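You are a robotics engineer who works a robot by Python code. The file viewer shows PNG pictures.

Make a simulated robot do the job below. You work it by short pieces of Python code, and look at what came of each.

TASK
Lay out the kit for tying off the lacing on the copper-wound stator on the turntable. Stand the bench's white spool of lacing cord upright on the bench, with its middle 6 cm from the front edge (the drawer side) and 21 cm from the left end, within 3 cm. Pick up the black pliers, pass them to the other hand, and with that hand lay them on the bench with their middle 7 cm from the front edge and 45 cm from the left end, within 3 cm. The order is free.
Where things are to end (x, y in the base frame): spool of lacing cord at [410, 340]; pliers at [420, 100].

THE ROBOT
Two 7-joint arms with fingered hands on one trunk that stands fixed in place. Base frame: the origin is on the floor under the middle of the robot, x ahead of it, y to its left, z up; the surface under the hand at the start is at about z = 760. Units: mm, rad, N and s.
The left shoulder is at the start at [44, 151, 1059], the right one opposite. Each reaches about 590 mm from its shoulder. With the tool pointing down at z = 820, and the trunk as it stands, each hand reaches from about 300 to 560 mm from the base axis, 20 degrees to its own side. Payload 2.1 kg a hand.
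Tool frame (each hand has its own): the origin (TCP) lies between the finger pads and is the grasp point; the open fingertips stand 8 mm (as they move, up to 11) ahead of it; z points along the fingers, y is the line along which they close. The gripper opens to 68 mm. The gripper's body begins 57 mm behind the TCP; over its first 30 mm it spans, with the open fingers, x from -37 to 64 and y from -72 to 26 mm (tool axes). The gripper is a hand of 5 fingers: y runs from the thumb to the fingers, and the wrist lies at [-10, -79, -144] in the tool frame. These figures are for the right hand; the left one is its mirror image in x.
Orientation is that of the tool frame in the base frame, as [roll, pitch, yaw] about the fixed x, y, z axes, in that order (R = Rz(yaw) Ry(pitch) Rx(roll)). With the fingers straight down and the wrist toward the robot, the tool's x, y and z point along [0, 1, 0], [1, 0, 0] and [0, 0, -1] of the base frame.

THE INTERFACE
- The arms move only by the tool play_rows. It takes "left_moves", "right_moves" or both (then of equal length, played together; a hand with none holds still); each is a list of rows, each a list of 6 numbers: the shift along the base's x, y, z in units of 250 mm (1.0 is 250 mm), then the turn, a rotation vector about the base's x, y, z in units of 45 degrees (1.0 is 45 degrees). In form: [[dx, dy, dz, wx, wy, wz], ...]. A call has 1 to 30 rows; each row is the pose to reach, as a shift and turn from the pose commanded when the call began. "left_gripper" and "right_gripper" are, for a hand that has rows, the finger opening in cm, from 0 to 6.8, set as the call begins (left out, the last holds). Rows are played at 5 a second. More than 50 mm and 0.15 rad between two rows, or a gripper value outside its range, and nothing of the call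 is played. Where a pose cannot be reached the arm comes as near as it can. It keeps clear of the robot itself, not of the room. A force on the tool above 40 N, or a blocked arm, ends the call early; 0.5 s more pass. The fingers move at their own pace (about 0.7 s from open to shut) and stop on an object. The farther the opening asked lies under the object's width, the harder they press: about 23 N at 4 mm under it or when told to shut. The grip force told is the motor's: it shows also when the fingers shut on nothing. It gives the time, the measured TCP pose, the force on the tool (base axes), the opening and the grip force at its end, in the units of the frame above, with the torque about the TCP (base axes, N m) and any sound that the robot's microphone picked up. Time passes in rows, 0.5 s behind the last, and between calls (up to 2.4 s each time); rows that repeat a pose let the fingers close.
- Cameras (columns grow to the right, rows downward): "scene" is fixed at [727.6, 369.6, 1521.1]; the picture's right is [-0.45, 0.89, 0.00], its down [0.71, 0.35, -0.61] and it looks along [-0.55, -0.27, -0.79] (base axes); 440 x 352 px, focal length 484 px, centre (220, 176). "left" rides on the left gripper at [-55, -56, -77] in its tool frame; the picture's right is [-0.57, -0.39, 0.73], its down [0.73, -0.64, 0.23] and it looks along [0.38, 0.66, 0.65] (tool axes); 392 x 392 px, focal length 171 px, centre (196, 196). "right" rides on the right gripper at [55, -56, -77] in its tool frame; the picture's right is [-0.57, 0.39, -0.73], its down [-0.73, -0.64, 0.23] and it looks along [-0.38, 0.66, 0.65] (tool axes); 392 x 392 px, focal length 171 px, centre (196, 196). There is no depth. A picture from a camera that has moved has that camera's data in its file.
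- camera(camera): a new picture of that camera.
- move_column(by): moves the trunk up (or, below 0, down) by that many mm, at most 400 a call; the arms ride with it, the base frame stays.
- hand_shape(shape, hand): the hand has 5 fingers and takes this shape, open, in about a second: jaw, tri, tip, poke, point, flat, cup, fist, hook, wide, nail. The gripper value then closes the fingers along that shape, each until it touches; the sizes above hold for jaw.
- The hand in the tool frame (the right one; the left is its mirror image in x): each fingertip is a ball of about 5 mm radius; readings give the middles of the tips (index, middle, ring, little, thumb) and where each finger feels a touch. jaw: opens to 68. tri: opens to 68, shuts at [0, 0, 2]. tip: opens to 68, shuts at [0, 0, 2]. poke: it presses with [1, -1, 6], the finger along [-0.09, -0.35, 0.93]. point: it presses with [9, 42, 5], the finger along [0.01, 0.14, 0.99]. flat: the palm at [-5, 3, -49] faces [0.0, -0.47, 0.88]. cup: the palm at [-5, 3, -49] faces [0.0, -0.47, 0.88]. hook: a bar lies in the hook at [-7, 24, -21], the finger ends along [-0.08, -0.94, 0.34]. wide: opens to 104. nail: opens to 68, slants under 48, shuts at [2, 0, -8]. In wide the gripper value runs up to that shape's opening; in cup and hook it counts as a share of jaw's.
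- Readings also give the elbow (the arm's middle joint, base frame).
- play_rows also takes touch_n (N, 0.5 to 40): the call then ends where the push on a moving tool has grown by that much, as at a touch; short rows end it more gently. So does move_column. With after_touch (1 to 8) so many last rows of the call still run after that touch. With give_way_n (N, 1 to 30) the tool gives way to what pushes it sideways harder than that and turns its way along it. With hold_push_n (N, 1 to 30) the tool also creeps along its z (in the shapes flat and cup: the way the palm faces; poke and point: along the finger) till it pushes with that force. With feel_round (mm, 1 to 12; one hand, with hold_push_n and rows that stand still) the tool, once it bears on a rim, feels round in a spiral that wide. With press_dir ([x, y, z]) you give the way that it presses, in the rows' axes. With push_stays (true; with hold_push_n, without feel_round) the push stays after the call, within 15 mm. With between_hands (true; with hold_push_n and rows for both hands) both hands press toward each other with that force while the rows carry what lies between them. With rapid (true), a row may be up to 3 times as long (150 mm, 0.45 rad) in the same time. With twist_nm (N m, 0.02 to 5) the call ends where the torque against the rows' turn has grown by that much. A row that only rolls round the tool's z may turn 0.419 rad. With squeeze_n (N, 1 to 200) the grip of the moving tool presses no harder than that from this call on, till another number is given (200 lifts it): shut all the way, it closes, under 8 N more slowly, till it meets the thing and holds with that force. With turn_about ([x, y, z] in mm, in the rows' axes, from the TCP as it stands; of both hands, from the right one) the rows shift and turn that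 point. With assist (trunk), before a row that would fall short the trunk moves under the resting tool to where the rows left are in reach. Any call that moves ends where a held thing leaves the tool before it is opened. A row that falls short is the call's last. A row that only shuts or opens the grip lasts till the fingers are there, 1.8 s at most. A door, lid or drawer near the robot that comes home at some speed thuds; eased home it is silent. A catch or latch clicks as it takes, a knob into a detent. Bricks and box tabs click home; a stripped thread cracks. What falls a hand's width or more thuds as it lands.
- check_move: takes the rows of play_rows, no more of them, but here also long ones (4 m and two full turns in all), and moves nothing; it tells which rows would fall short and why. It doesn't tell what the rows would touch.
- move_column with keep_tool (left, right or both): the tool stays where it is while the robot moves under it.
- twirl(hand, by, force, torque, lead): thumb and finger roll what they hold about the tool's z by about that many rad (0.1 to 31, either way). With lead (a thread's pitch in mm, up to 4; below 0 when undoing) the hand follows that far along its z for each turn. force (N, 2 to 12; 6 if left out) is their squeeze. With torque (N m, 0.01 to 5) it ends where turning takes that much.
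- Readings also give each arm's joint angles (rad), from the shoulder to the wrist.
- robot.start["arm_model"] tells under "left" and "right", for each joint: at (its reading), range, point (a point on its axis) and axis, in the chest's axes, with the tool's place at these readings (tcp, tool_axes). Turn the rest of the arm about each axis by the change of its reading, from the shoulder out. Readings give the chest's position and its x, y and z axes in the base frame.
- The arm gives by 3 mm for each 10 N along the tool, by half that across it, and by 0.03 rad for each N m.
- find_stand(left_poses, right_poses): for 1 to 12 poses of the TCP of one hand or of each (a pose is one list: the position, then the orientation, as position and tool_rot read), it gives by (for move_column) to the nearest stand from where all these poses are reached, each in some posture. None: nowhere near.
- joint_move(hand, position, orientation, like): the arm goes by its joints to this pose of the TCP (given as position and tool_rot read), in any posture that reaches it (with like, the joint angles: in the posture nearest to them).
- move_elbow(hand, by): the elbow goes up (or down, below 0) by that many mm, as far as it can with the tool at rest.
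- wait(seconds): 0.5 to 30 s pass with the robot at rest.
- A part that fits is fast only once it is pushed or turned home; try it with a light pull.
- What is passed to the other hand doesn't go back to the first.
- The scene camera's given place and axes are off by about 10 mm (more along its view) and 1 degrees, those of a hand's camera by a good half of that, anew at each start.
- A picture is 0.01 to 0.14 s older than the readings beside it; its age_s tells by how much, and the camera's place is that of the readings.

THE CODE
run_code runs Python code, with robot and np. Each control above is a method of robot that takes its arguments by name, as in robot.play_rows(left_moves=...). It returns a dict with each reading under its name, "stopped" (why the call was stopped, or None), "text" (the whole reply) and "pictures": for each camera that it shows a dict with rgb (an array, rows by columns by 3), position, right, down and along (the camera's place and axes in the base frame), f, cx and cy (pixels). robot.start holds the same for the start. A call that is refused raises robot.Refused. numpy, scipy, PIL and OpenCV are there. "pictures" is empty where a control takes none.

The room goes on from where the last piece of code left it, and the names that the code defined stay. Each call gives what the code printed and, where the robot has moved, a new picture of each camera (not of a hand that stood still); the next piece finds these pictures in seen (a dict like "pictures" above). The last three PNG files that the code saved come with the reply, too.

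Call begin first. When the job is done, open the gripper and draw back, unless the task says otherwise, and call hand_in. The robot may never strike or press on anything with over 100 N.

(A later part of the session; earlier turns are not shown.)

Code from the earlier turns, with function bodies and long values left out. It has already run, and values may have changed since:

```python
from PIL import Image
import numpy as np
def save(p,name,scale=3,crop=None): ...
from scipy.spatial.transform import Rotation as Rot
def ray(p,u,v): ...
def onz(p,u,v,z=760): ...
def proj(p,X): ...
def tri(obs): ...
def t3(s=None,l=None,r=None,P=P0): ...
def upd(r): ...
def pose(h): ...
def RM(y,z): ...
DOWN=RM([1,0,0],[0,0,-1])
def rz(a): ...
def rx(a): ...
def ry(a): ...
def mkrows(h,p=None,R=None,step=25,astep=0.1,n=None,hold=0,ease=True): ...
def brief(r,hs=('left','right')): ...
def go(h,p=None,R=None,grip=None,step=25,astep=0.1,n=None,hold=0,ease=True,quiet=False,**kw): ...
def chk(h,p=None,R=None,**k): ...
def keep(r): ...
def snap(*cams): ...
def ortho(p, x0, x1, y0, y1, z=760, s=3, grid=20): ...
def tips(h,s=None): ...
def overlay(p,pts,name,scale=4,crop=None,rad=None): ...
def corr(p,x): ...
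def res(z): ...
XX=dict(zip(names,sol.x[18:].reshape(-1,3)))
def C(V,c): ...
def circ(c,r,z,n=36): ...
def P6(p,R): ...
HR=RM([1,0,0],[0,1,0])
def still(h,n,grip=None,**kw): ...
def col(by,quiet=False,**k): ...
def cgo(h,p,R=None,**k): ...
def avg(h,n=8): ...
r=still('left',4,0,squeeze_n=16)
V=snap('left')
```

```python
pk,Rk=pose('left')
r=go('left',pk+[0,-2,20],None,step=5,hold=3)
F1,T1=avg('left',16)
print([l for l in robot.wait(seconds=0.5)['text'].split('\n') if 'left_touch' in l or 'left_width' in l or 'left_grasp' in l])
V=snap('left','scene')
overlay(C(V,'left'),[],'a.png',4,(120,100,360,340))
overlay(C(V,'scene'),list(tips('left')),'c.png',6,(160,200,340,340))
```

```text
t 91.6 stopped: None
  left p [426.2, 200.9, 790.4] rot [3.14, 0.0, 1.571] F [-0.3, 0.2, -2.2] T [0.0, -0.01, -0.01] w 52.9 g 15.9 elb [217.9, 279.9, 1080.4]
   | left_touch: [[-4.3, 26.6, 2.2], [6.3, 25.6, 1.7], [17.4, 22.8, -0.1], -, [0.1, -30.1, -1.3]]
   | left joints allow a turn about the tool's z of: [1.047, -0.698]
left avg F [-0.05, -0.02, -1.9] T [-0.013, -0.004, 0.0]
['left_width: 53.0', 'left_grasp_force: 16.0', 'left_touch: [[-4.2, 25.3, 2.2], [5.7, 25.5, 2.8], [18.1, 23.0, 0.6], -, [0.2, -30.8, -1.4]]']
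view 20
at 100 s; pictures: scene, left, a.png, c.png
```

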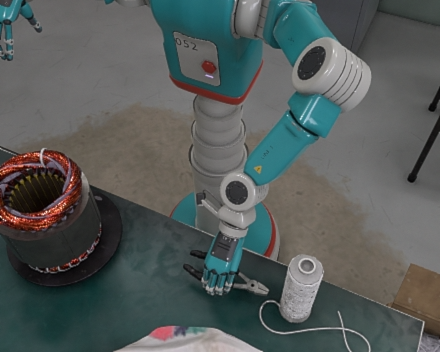

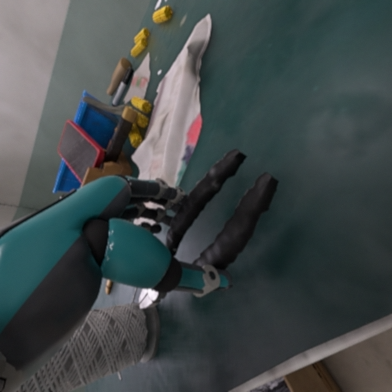

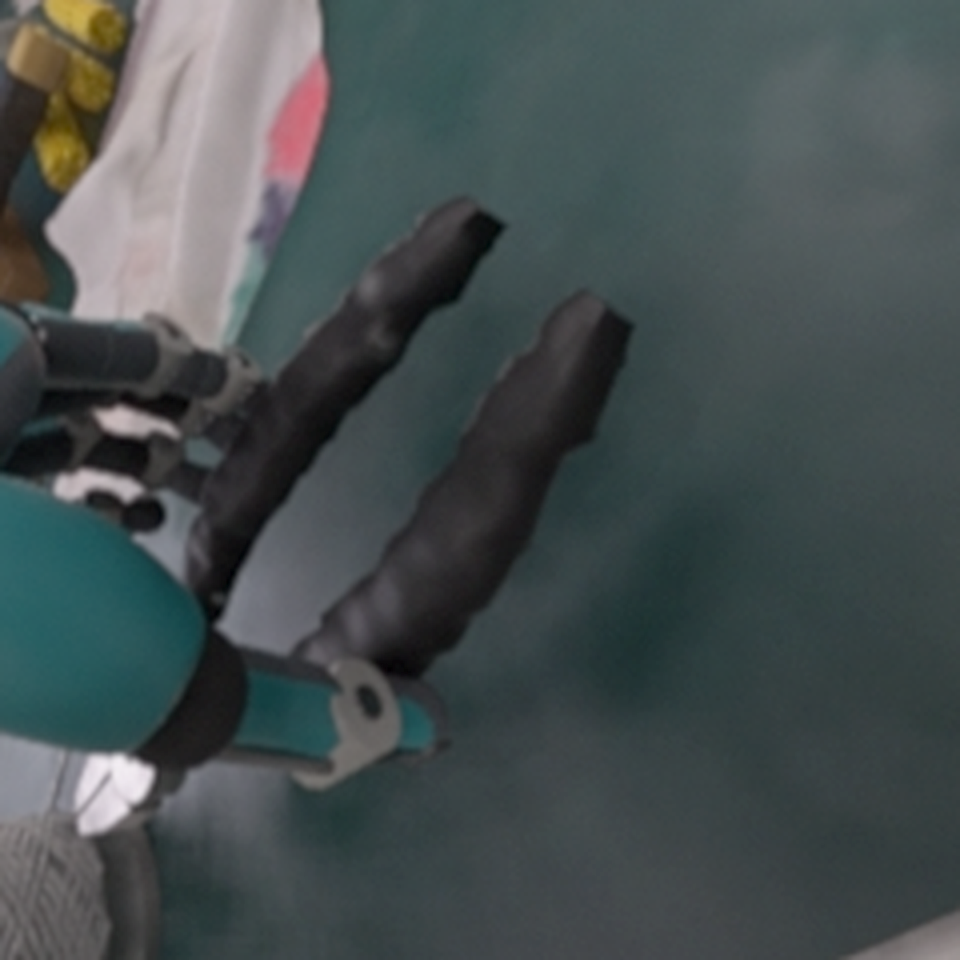

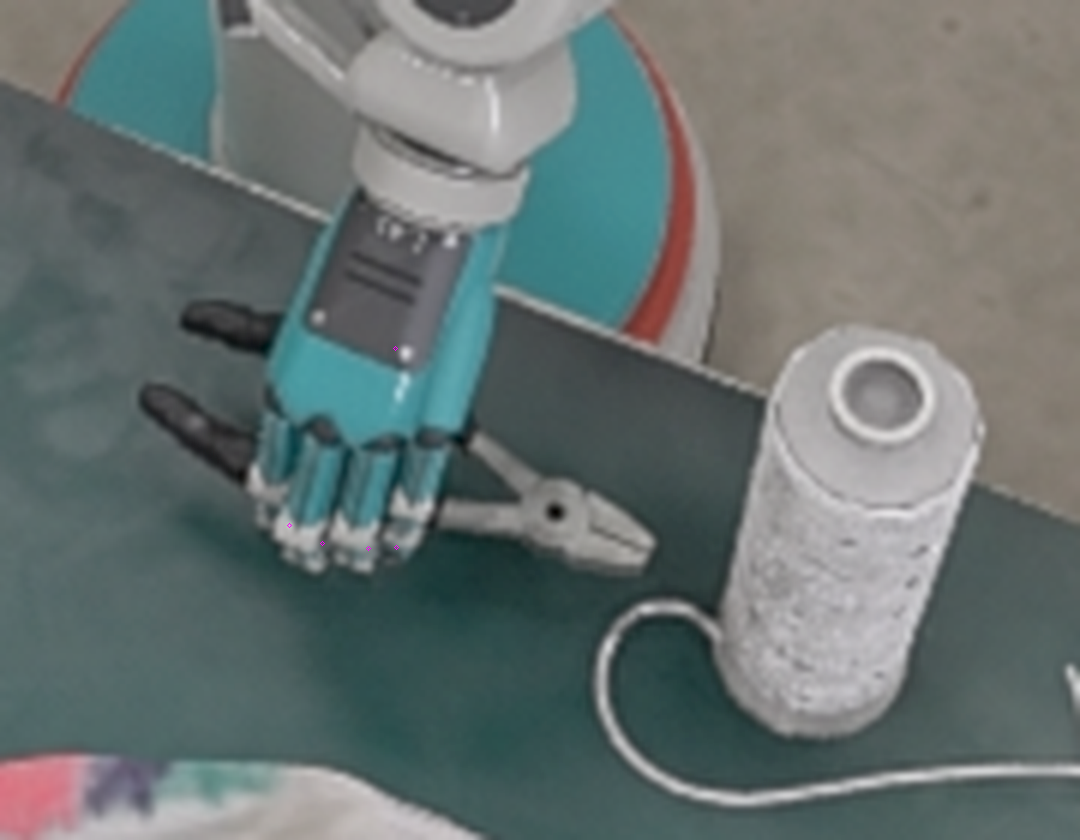

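```python
r=go('left',[425,190,780],None,step=5,hold=2)
r=go('left',[425,190,765],None,step=3,ease=False,hold=2,touch_n=2.5)
pd=pose('left')[0]
r=still('left',5,6.8)
r=go('left',pose('left')[0]+[0,0,4],None,n=2,hold=1)
V=snap('left','scene')
Image.fromarray(ortho(C(V,'left'),370,480,110,320,768,s=5,grid=10)).save('b.png')
overlay(C(V,'scene'),list(tips('left')),'c.png',6,(160,200,340,340))
```

```text
t 101.6 stopped: None
  left p [424.1, 189.8, 776.6] rot [3.14, 0.0, 1.571] F [0.6, 0.6, -1.8] T [-0.01, -0.03, 0.01] w 52.4 g 15.7 elb [222.2, 278.3, 1070.0]
   | left_touch: [[-4.2, 26.0, 3.8], [6.8, 26.3, 3.5], [16.6, 22.9, -0.5], -, [-1.3, -30.9, -1.6]]
   | left joints allow a turn about the tool's z of: [0.873, -0.524]
t 103.2 stopped: stopped in row 5 (left hand): the force on the tool changed by as much as was asked; the commanded pose now lies on the row's line, as far along as the tool got
  left p [425.6, 191.0, 767.3] rot [3.14, 0.0, 1.571] F [-0.5, -0.5, -1.4] T [0.01, -0.01, 0.01] w 52.5 g 16.4 elb [223.5, 275.8, 1061.2]
   | left_touch: [[-3.7, 25.7, 2.8], [6.6, 25.1, 2.4], [16.8, 23.1, 0.3], -, [1.2, -31.4, -1.1]]
   | left joints allow a turn about the tool's z of: [0.698, -0.349]
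   | stopped in row 5 (left hand): the force on the tool changed by as much as was asked; the commanded pose now lies on the row's line, as far along as the tool got
t 109.2 stopped: None
  left p [425.6, 191.1, 767.5] rot [3.14, 0.0, 1.571] F [0.3, 0.1, -0.1] T [0.01, 0.01, -0.01] w 63.7 g 0.0 elb [222.7, 280.1, 1062.3]
   | left joints allow a turn about the tool's z of: [0.698, -0.349]
  tips [[-3.7, 37.2, 2.3], [7.1, 38.9, 2.8], [18.5, 39.8, -0.7], [27.9, 37.4, -11.7], [-0.3, -38.5, 1.2]] mean [0.06, -0.04, -0.03]
t 109.9 stopped: None
  left p [425.9, 191.5, 772.9] rot [3.14, 0.0, 1.569] F [1.1, -0.2, 0.2] T [0.0, -0.02, 0.03] w 63.7 g 0.1 elb [221.3, 277.6, 1063.4]
   | left joints allow a turn about the tool's z of: [0.873, -0.349]
view 21
at 110 s; pictures: scene, left, b.png, c.png
```

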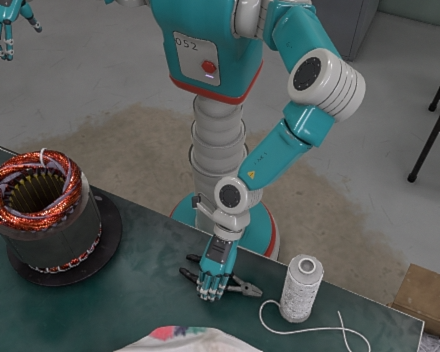

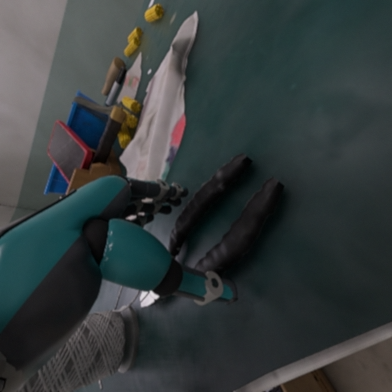

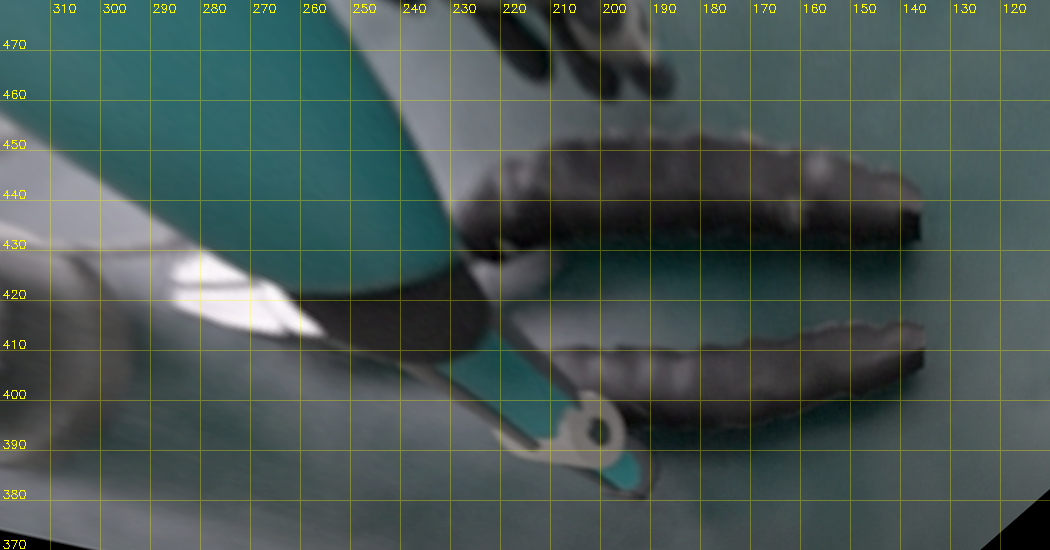

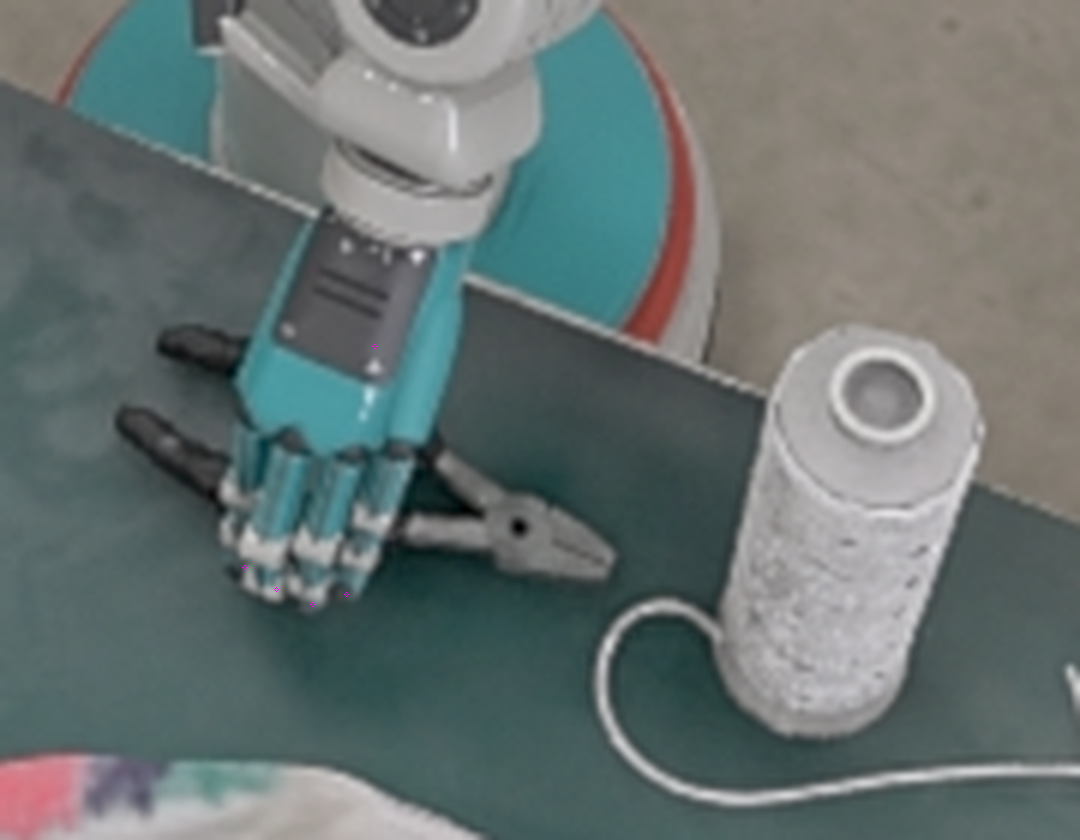

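```python
r=go('left',[424,161,775],DOWN,step=8,hold=3)
r=go('left',[424,161,765],DOWN,step=2.5,ease=False,hold=2,touch_n=2.5)
r=upd(robot.play_rows(left_moves=[[0,0,0.5/250,0,0,0]]*2));brief(r,('left',))
r=still('left',8,0,squeeze_n=5)
r=still('left',4,0,squeeze_n=20)
V=snap('left');Vg=V
overlay(C(V,'left'),[],'a.png',4,(120,100,360,340))
```

```text
t 111.6 stopped: None
  left p [423.3, 159.8, 773.8] rot [3.14, 0.0, 1.571] F [0.6, 0.5, 0.1] T [0.03, 0.02, 0.0] w 63.7 g 0.1 elb [231.4, 263.1, 1066.7]
   | left joints allow a turn about the tool's z of: [0.349, 0.0]
t 113.2 stopped: None
  left p [423.9, 161.6, 767.3] rot [3.139, 0.0, 1.571] F [-0.8, -0.1, 1.3] T [0.02, -0.08, -0.02] w 63.6 g 0.1 elb [231.5, 262.4, 1062.0]
   | left_touch: [-, [6.8, 40.8, 6.7], -, -, -]
   | left joints allow a turn about the tool's z of: [0.524, 0.0]
t 113.8 stopped: None
  left p [423.9, 161.6, 767.3] rot [3.139, 0.0, 1.571] F [0.0, -0.9, 1.3] T [0.03, -0.03, -0.03] w 63.6 g 0.0 elb [231.5, 262.4, 1062.0]
   | left_touch: [-, [5.8, 40.6, 6.3], -, -, -]
   | left joints allow a turn about the tool's z of: [0.349, 0.0]
t 116.1 stopped: None
  left p [424.3, 162.0, 767.6] rot [3.14, 0.0, 1.571] F [1.0, -0.4, 1.9] T [-0.01, 0.01, 0.04] w 51.9 g 5.2 elb [233.5, 263.2, 1058.6]
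   | left_touch: [[-3.2, 29.1, 1.5], [7.5, 28.6, 2.8], [18.3, 30.0, 0.0], -, [-0.3, -25.7, 2.8]]
   | left joints allow a turn about the tool's z of: [0.349, 0.0]
  tips [[-4.0, 32.0, 3.3], [6.7, 31.5, 1.9], [18.3, 32.3, 0.0], [27.7, 30.0, -9.3], [-0.6, -27.9, 2.7]] mean [0.42, 0.01, 1.6]
t 117.0 stopped: None
  left p [424.3, 161.8, 767.9] rot [3.136, -0.001, 1.57] F [0.8, -0.5, 2.0] T [-0.05, -0.08, -0.04] w 43.3 g 20.0 elb [234.0, 266.8, 1057.6]
   | left_touch: [[-3.6, 26.7, 0.3], [6.7, 28.5, 3.5], [17.7, 29.1, 0.4], [27.4, 26.4, -5.3], [0.1, -24.8, 2.3]]
   | left joints allow a turn about the tool's z of: [0.349, 0.0]
  tips [[-4.2, 29.8, 3.8], [7.2, 30.1, 1.8], [18.3, 32.3, 0.0], [27.6, 28.2, -8.6], [-1.1, -26.7, 2.3]] mean [0.89, -0.58, 2.45]
view 22
at 117 s; pictures: scene, left, a.png
```

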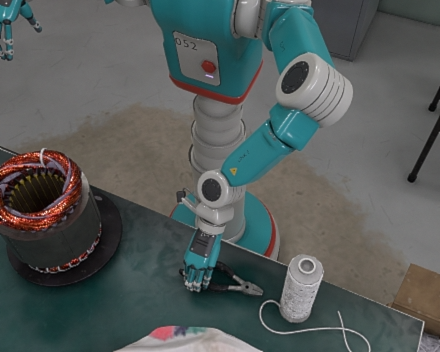

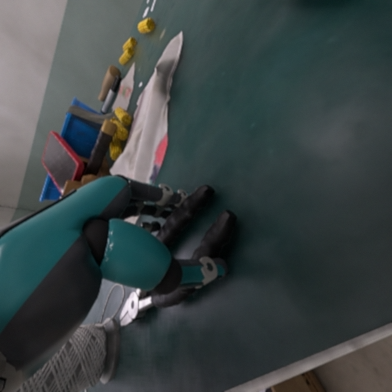

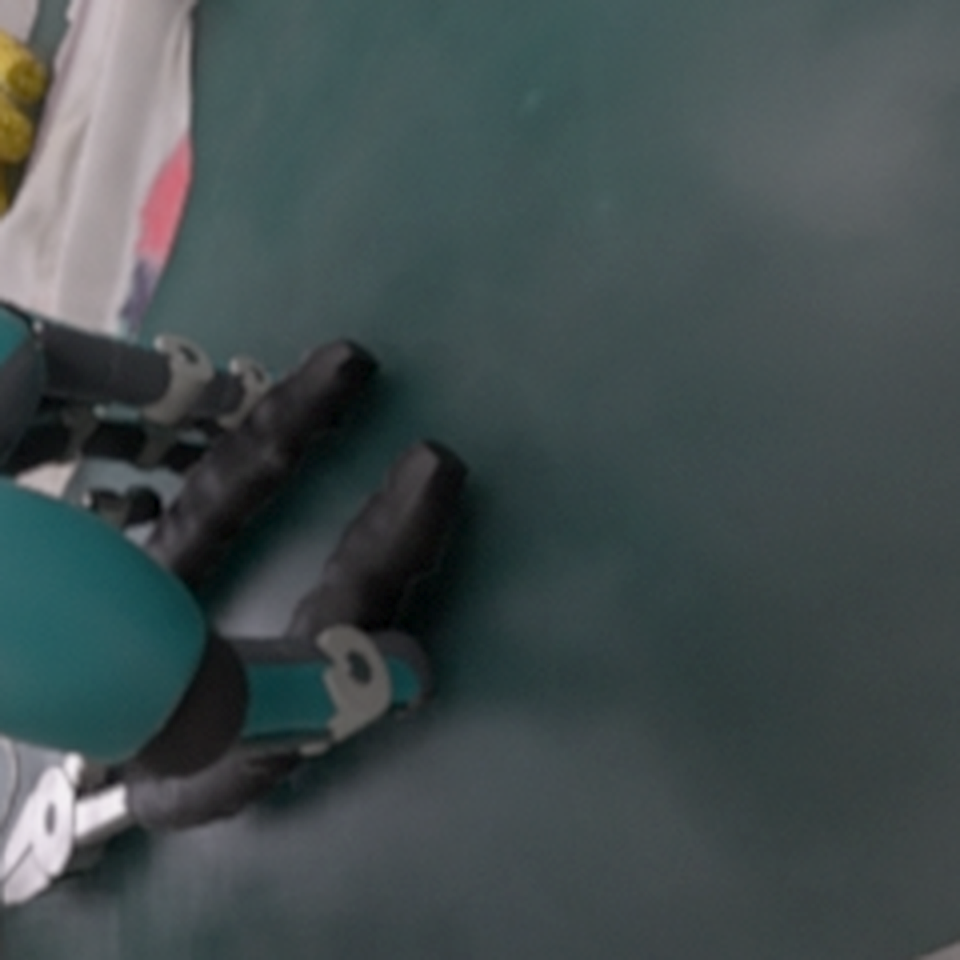

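```python
pk,Rk=pose('left')
r=go('left',pk+[0,0,22],None,step=4,hold=3)
V1=snap('left','scene')
F1,T1=avg('left',8)
print([l for l in robot.wait(seconds=0.5)['text'].split('\n') if 'left_touch' in l or 'left_width' in l or 'left_grasp' in l])
V=snap('left','scene')
overlay(C(V1,'left'),[],'a.png',4,(100,120,300,360))
overlay(C(V,'left'),[],'b.png',4,(100,120,300,360))
overlay(C(V,'scene'),list(tips('left')),'c.png',6,(160,200,340,340))
```

```text
t 119.3 stopped: None
  left p [424.9, 163.4, 787.5] rot [3.14, 0.0, 1.571] F [0.0, 0.4, -2.2] T [-0.05, -0.01, 0.01] w 41.9 g 20.6 elb [227.2, 271.1, 1075.5]
   | left_touch: [[-3.0, 25.8, 0.1], [7.3, 27.0, 2.2], [18.8, 29.0, 1.2], -, [-0.4, -24.2, 1.7]]
   | left joints allow a turn about the tool's z of: [0.349, -0.349]
view 23
left avg F [0.02, 0.04, -1.74] T [-0.034, -0.001, -0.005]
['left_width: 42.1', 'left_grasp_force: 20.4', 'left_touch: [[-4.0, 26.3, -0.4], [7.1, 28.5, 3.5], [19.3, 28.4, 0.9], -, [-1.1, -23.5, 1.9]]']
view 24
at 124 s; pictures: scene, left, a.png, b.png, c.png
```

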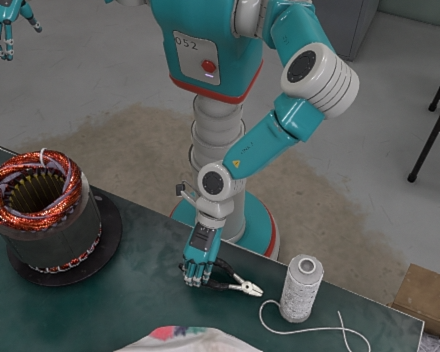

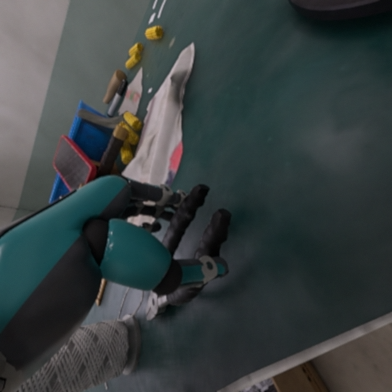

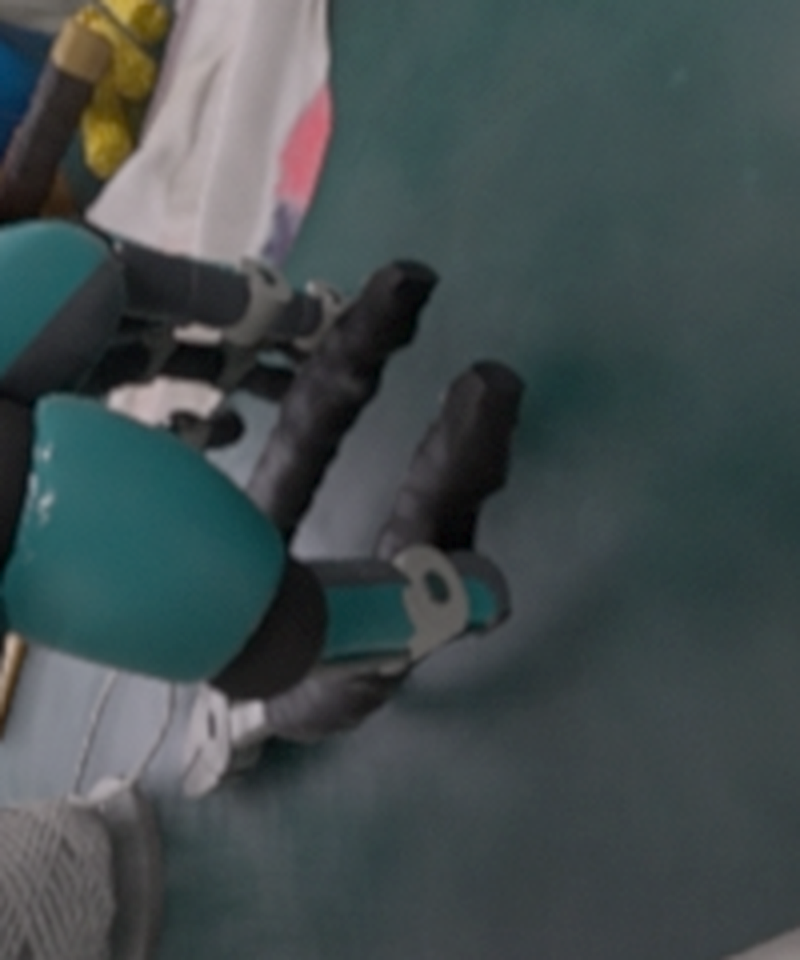

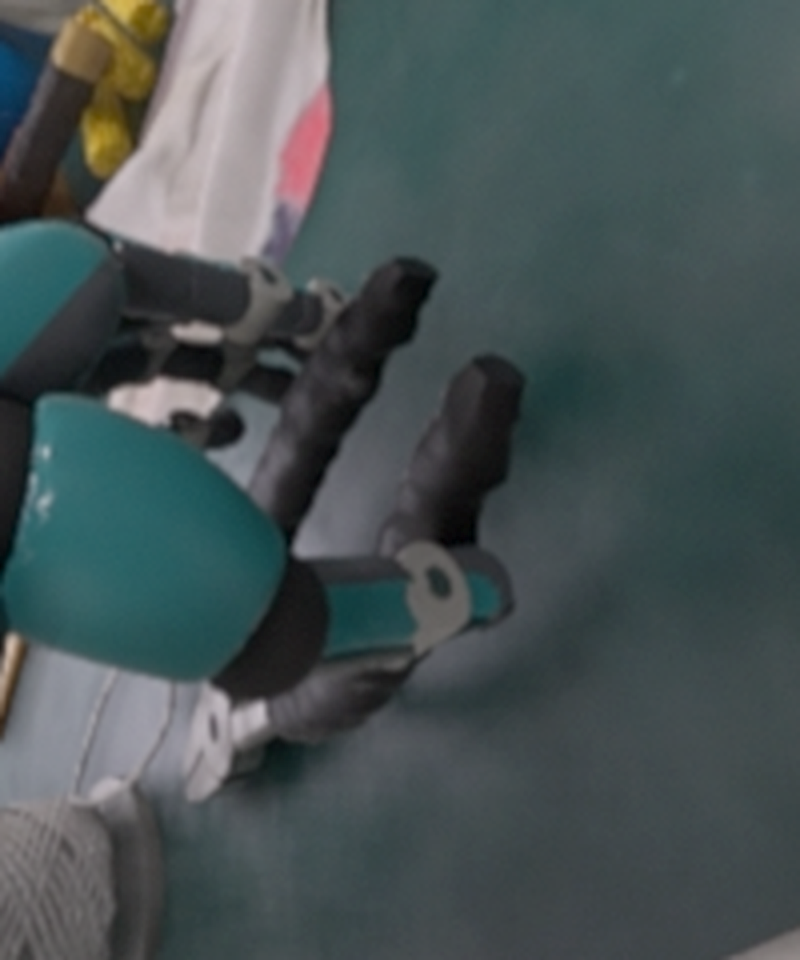

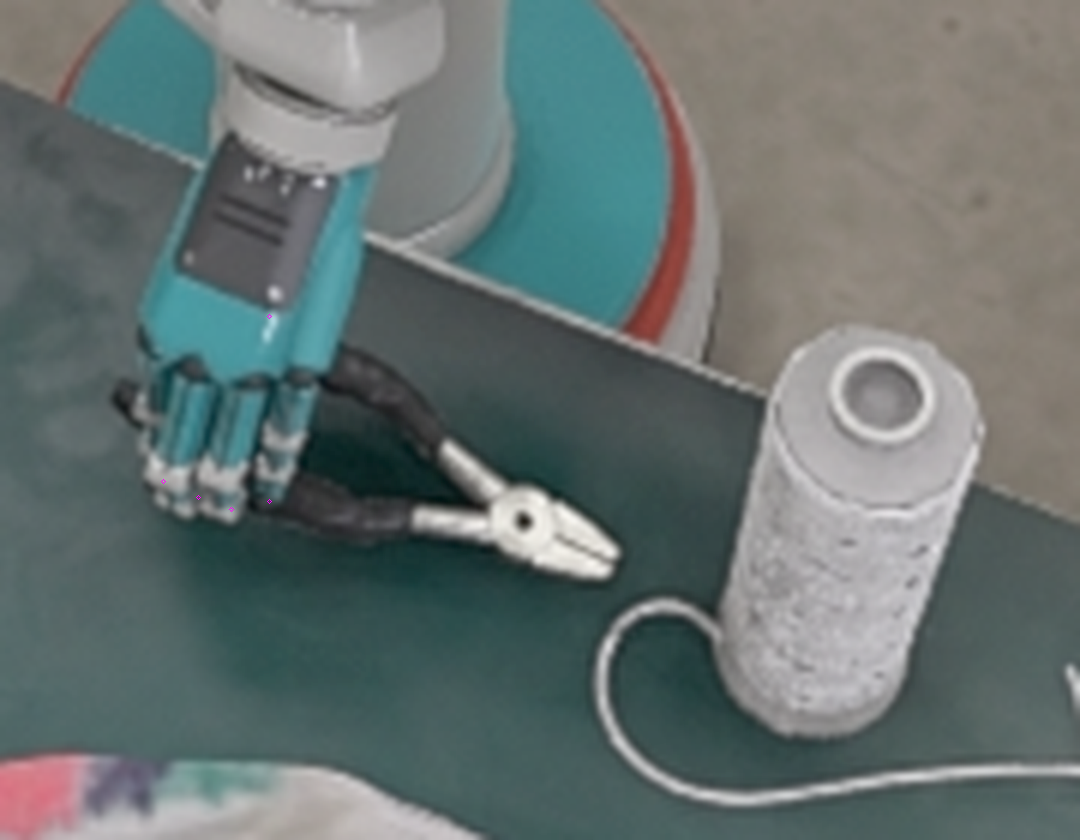

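```python
def path_rows(h,poses):
    p0,R0=pose(h)
    return [list(map(float,np.r_[(np.array(p)-p0)/250,(R*R0.inv()).as_rotvec()/(np.pi/4)])) for p,R in poses]
p0,_=pose('left')
PS=[]
N=18
for i in range(1,N+1):
    t=i/N;ph=55*t
    z=767+120*np.sin(np.radians(10+ph))+8*t*t
    PS.append(([p0[0]-10*t,p0[1]-45*t,z],rx(-ph)*DOWN))
PS+= [PS[-1]]*2
rows=path_rows('left',PS)
c=robot.check_move(left_moves=rows);print(c['text'])
print(robot.check_move(left_moves=path_rows('left',[PS[8],PS[-1],([410,118,940],rx(-80)*DOWN)]))['text'])
```

```text
every row is in reach
left fingertips at the last pose, as now bent (base frame): [[444.0, 111.0, 885.0], [445.0, 118.0, 877.0], [445.0, 127.0, 869.0], [441.0, 139.0, 866.0], [388.0, 114.0, 885.0]]
every row is in reach
left fingertips at the last pose, as now bent (base frame): [[439.0, 112.0, 944.0], [440.0, 115.0, 933.0], [440.0, 119.0, 923.0], [436.0, 129.0, 914.0], [383.0, 114.0, 942.0]]
at 124 s; pictures: scene
```

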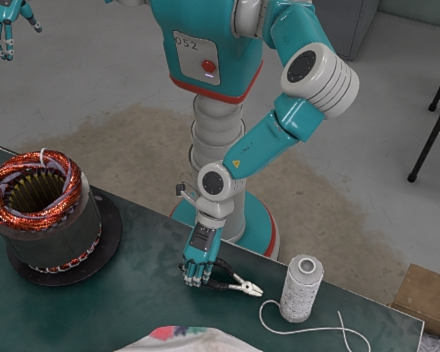

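```python
r=upd(robot.play_rows(left_moves=path_rows('left',PS[:10]+[PS[9]]*2)));brief(r,('left',));print(r.get('left_mean force'))
V=snap('left','scene')
overlay(C(V,'left'),[],'b.png',4,(100,120,300,360))
overlay(C(V,'scene'),list(tips('left')),'c.png',5,(140,130,370,340))
```

```text
t 127.4 stopped: None
  left p [417.5, 136.8, 847.3] rot [-3.141, 0.533, 1.57] F [-0.4, -0.7, -1.7] T [-0.02, -0.01, 0.0] w 41.6 g 20.4 elb [195.5, 303.9, 1092.1]
   | left_touch: [[-3.0, 26.3, -1.2], [7.0, 29.3, 2.7], [18.1, 29.3, 2.5], -, [0.5, -23.8, 1.8]]
   | left joints allow a turn about the tool's z of: [1.047, -1.396]
[0.1, 0.16, -1.74]
view 25
at 127 s; pictures: scene, left, b.png, c.png
```

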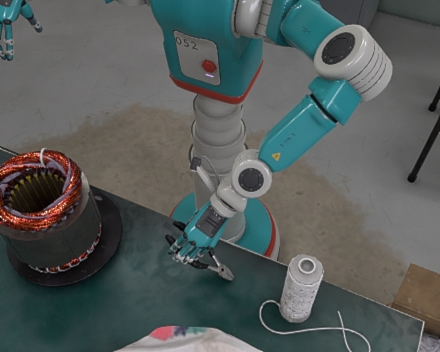

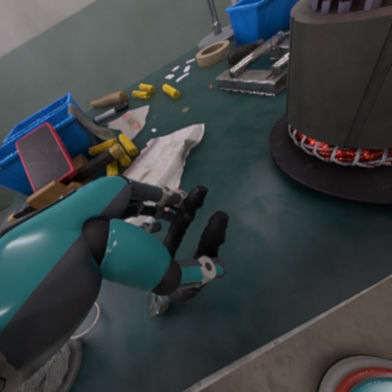

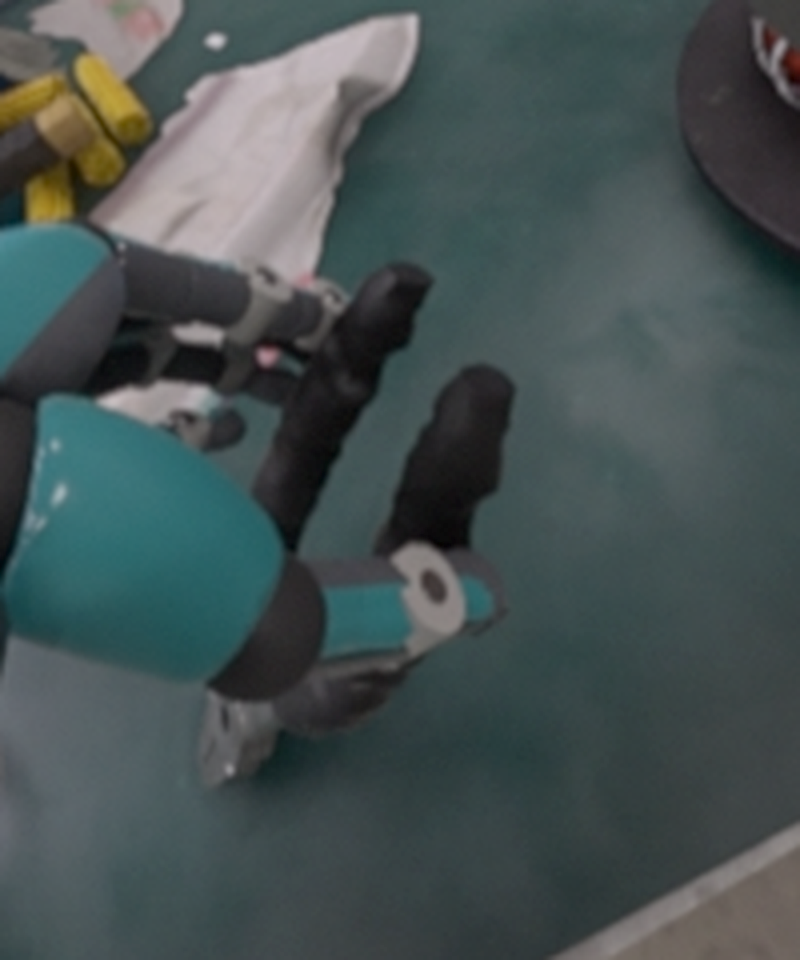

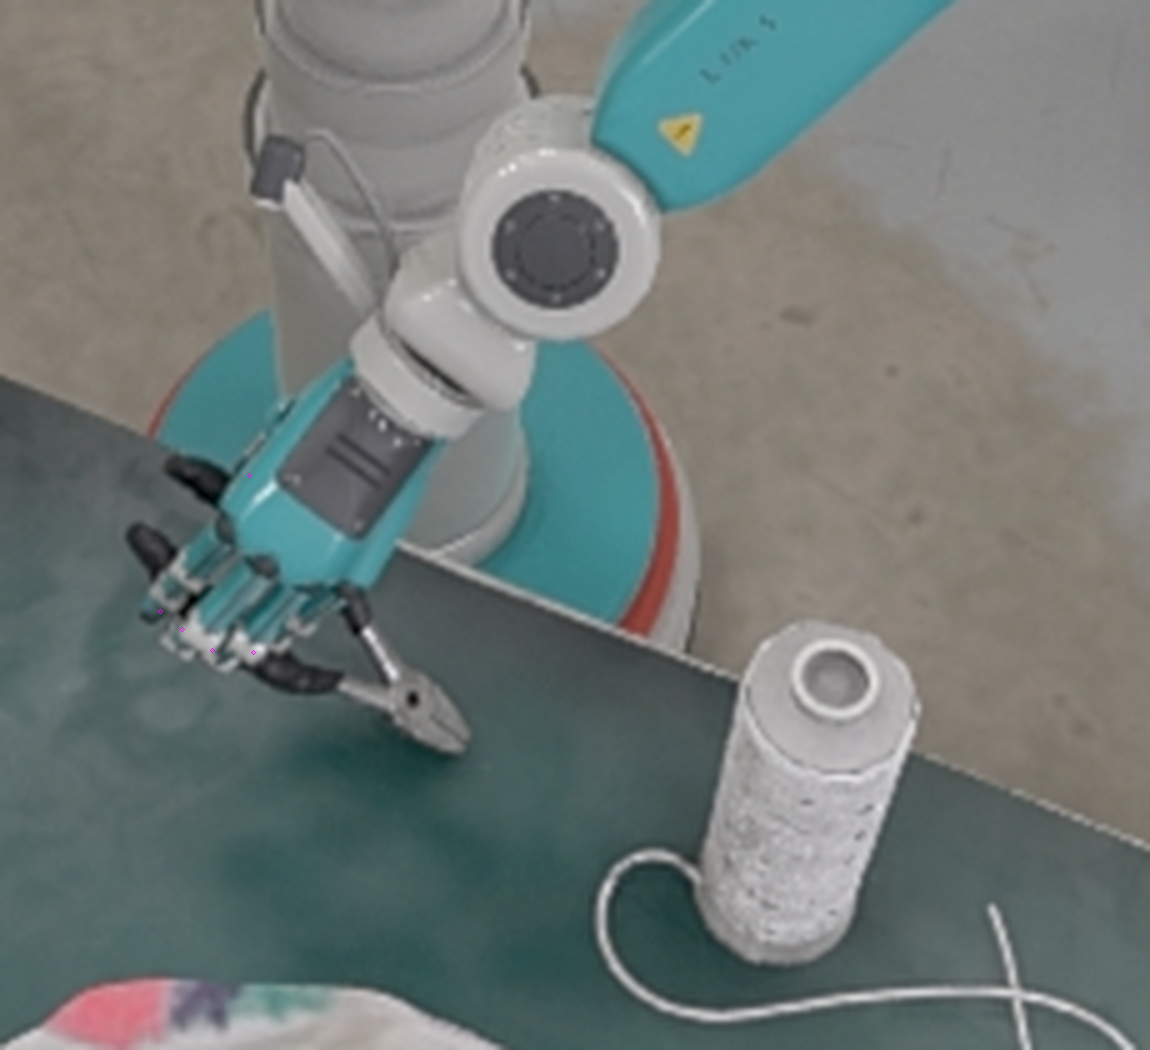

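```python
Q=PS[10:18]
for i in range(1,8):
    t=i/7;Q.append((np.array(PS[17][0])*(1-t)+np.array([412,112,920])*t,rx(-55-23*t)*DOWN))
Q+=[Q[-1]]*3
rows=path_rows('left',Q)
c=robot.check_move(left_moves=rows);print(c['text'])
assert 'every row' in c['text']
r=upd(robot.play_rows(left_moves=rows));brief(r,('left',));print(r.get('left_mean force'))
V=snap('left','scene')
overlay(C(V,'left'),[],'b.png',4,(100,120,300,360))
overlay(C(V,'scene'),list(tips('left')),'c.png',5,(120,110,350,320))
```

```text
every row is in reach
left fingertips at the last pose, as now bent (base frame): [[443.0, 107.0, 923.0], [444.0, 111.0, 913.0], [444.0, 115.0, 903.0], [440.0, 126.0, 895.0], [387.0, 110.0, 920.0]]
t 131.3 stopped: None
  left p [412.2, 112.1, 920.8] rot [-3.106, 1.365, 1.605] F [0.3, -1.0, -1.8] T [0.01, -0.02, 0.01] w 41.1 g 19.6 elb [185.3, 315.1, 1071.1]
   | left_touch: [[-3.1, 27.2, -0.9], [8.5, 29.7, 3.3], [18.1, 29.3, 1.6], -, [2.9, -23.5, 2.3]]
   | left joints allow a turn about the tool's z of: [0.524, -0.698]
[0.0, -0.19, -1.64]
view 26
at 131 s; pictures: scene, left, b.png, c.png
```

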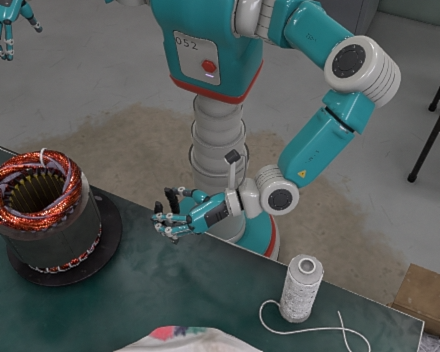

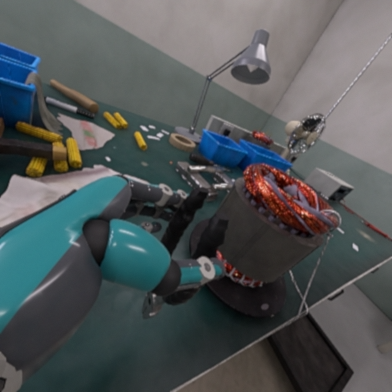

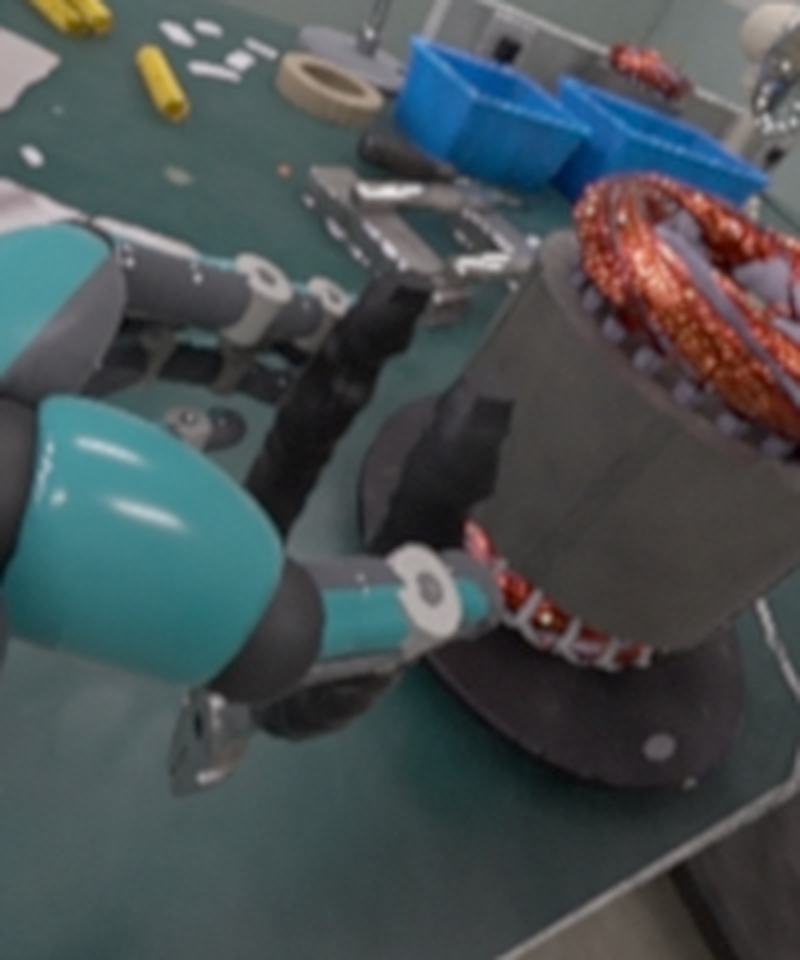

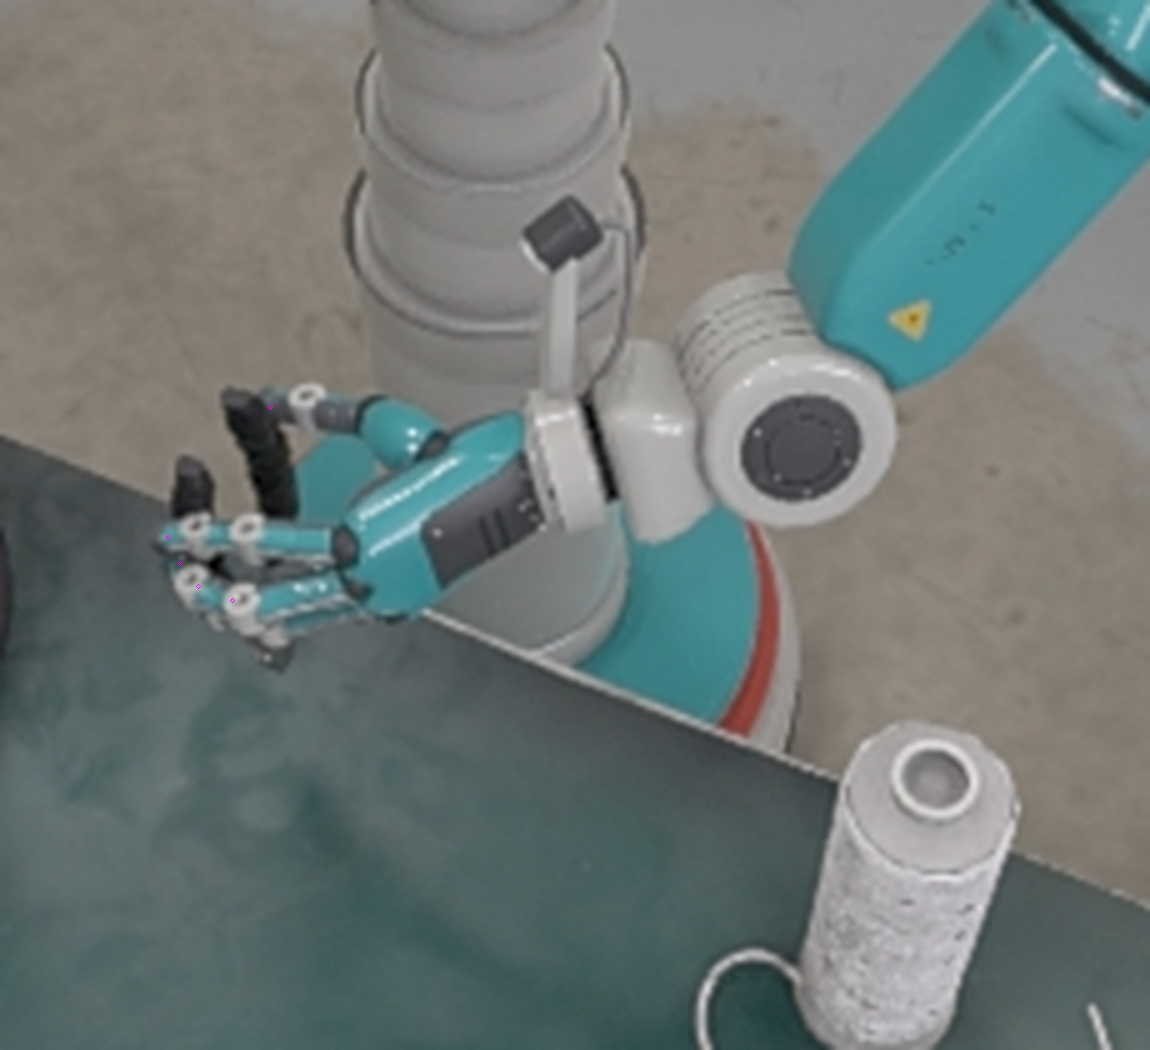

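```python
RL=rx(-78)*DOWN
cgo('left',[392,135,990],RL,step=12,hold=1)
print(robot.check_move(right_moves=path_rows('right',[([290,-120,1040],rx(30)*DOWN),([300,-30,1010],rx(65)*DOWN),([330,40,975],HR),([392,85,955],HR)]))['text'])
```

```text
t 134.3 stopped: None
  left p [391.8, 134.4, 989.6] rot [-3.135, 1.36, 1.58] F [-0.3, -0.8, -3.1] T [0.01, 0.03, 0.01] w 41.3 g 20.0 elb [140.5, 328.8, 1111.4]
   | left_touch: [[-2.6, 27.4, -0.2], [8.3, 27.6, 3.5], [18.6, 28.0, 2.3], -, [-0.5, -24.1, 1.6]]
   | left joints allow a turn about the tool's z of: [1.571, -0.524]
right hand would fall short: row 2 (row 2: joint 4 at its end (1 is at the shoulder); short by 10.0 mm and 0.07 rad; another posture of the arm reaches the last pose; with assist the robot looks for a place from which the rows are in reach)
right fingertips at the last pose, as now bent (base frame): [[429.0, 87.0, 959.0], [430.0, 88.0, 948.0], [430.0, 85.0, 937.0], [428.0, 73.0, 927.0], [352.0, 86.0, 955.0]]
at 134 s; pictures: scene, left
```

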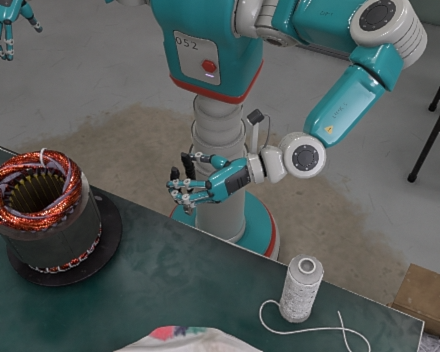

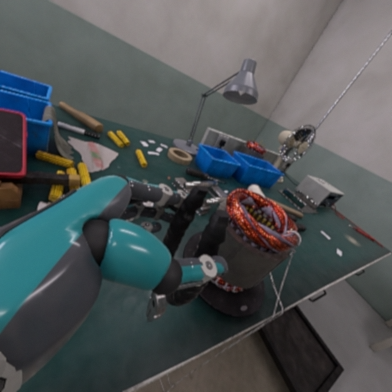

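```python
from scipy.spatial.transform import Slerp
def dense(h,wps,step=22,astep=0.09):
    p0,R0=pose(h);out=[]
    for p,R in wps:
        p=np.array(p,float);w=(R*R0.inv()).as_rotvec()
        n=int(max(1,np.ceil(max(np.linalg.norm(p-p0)/step,np.linalg.norm(w)/astep))))
        for i in range(1,n+1): out.append((p0+(p-p0)*i/n,Rot.from_rotvec(w*i/n)*R0))
        p0,R0=p,R
    return out
W=dense('right',[([340,-120,1050],rx(30)*DOWN),([355,-20,1030],rx(65)*DOWN),([365,45,985],HR)])
print(len(W))
rows=path_rows('right',W+[W[-1]]*2)
c=robot.check_move(right_moves=rows);print(c['text'])
if 'every row' in c['text']:
    r=upd(robot.play_rows(right_moves=rows));brief(r);print(r['right_joint angles'])
    V=snap('left','scene','right')
    overlay(C(V,'right'),list(tips('left')),'a.png',5,(80,80,300,320))
    overlay(C(V,'left'),list(tips('right')),'b.png',5,(100,120,320,360))
    overlay(C(V,'scene'),list(tips('left'))+list(tips('right')),'c.png',5,(20,60,280,280))
```

```text
18
every row is in reach
right fingertips at the last pose, as now bent (base frame): [[402.0, 47.0, 989.0], [403.0, 48.0, 978.0], [403.0, 45.0, 967.0], [401.0, 33.0, 957.0], [325.0, 46.0, 985.0]]
t 138.4 stopped: None
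  left p [393.1, 136.4, 989.3] rot [3.14, 1.361, 1.572] F [0.3, -0.4, -1.0] T [0.01, -0.01, 0.02] w 41.3 g 20.1 elb [140.8, 332.5, 1111.3]
  right p [363.5, 44.2, 983.6] rot [3.116, -1.569, 1.598] F [-0.7, 0.0, 0.4] T [0.02, -0.02, 0.03] w 67.9 g 0.0 elb [176.6, -242.1, 870.4]
   | left_touch: [[-4.0, 26.6, -0.9], [7.8, 29.7, 2.9], [19.8, 28.6, 0.9], -, [1.5, -24.7, 2.5]]
   | right joints allow a turn about the tool's z of: [6.283, -2.618]
[0.728, 0.496, -0.656, 2.168, -2.44, 0.632, -1.384]
view 27
at 138 s; pictures: scene, right, a.png, b.png, c.png
```

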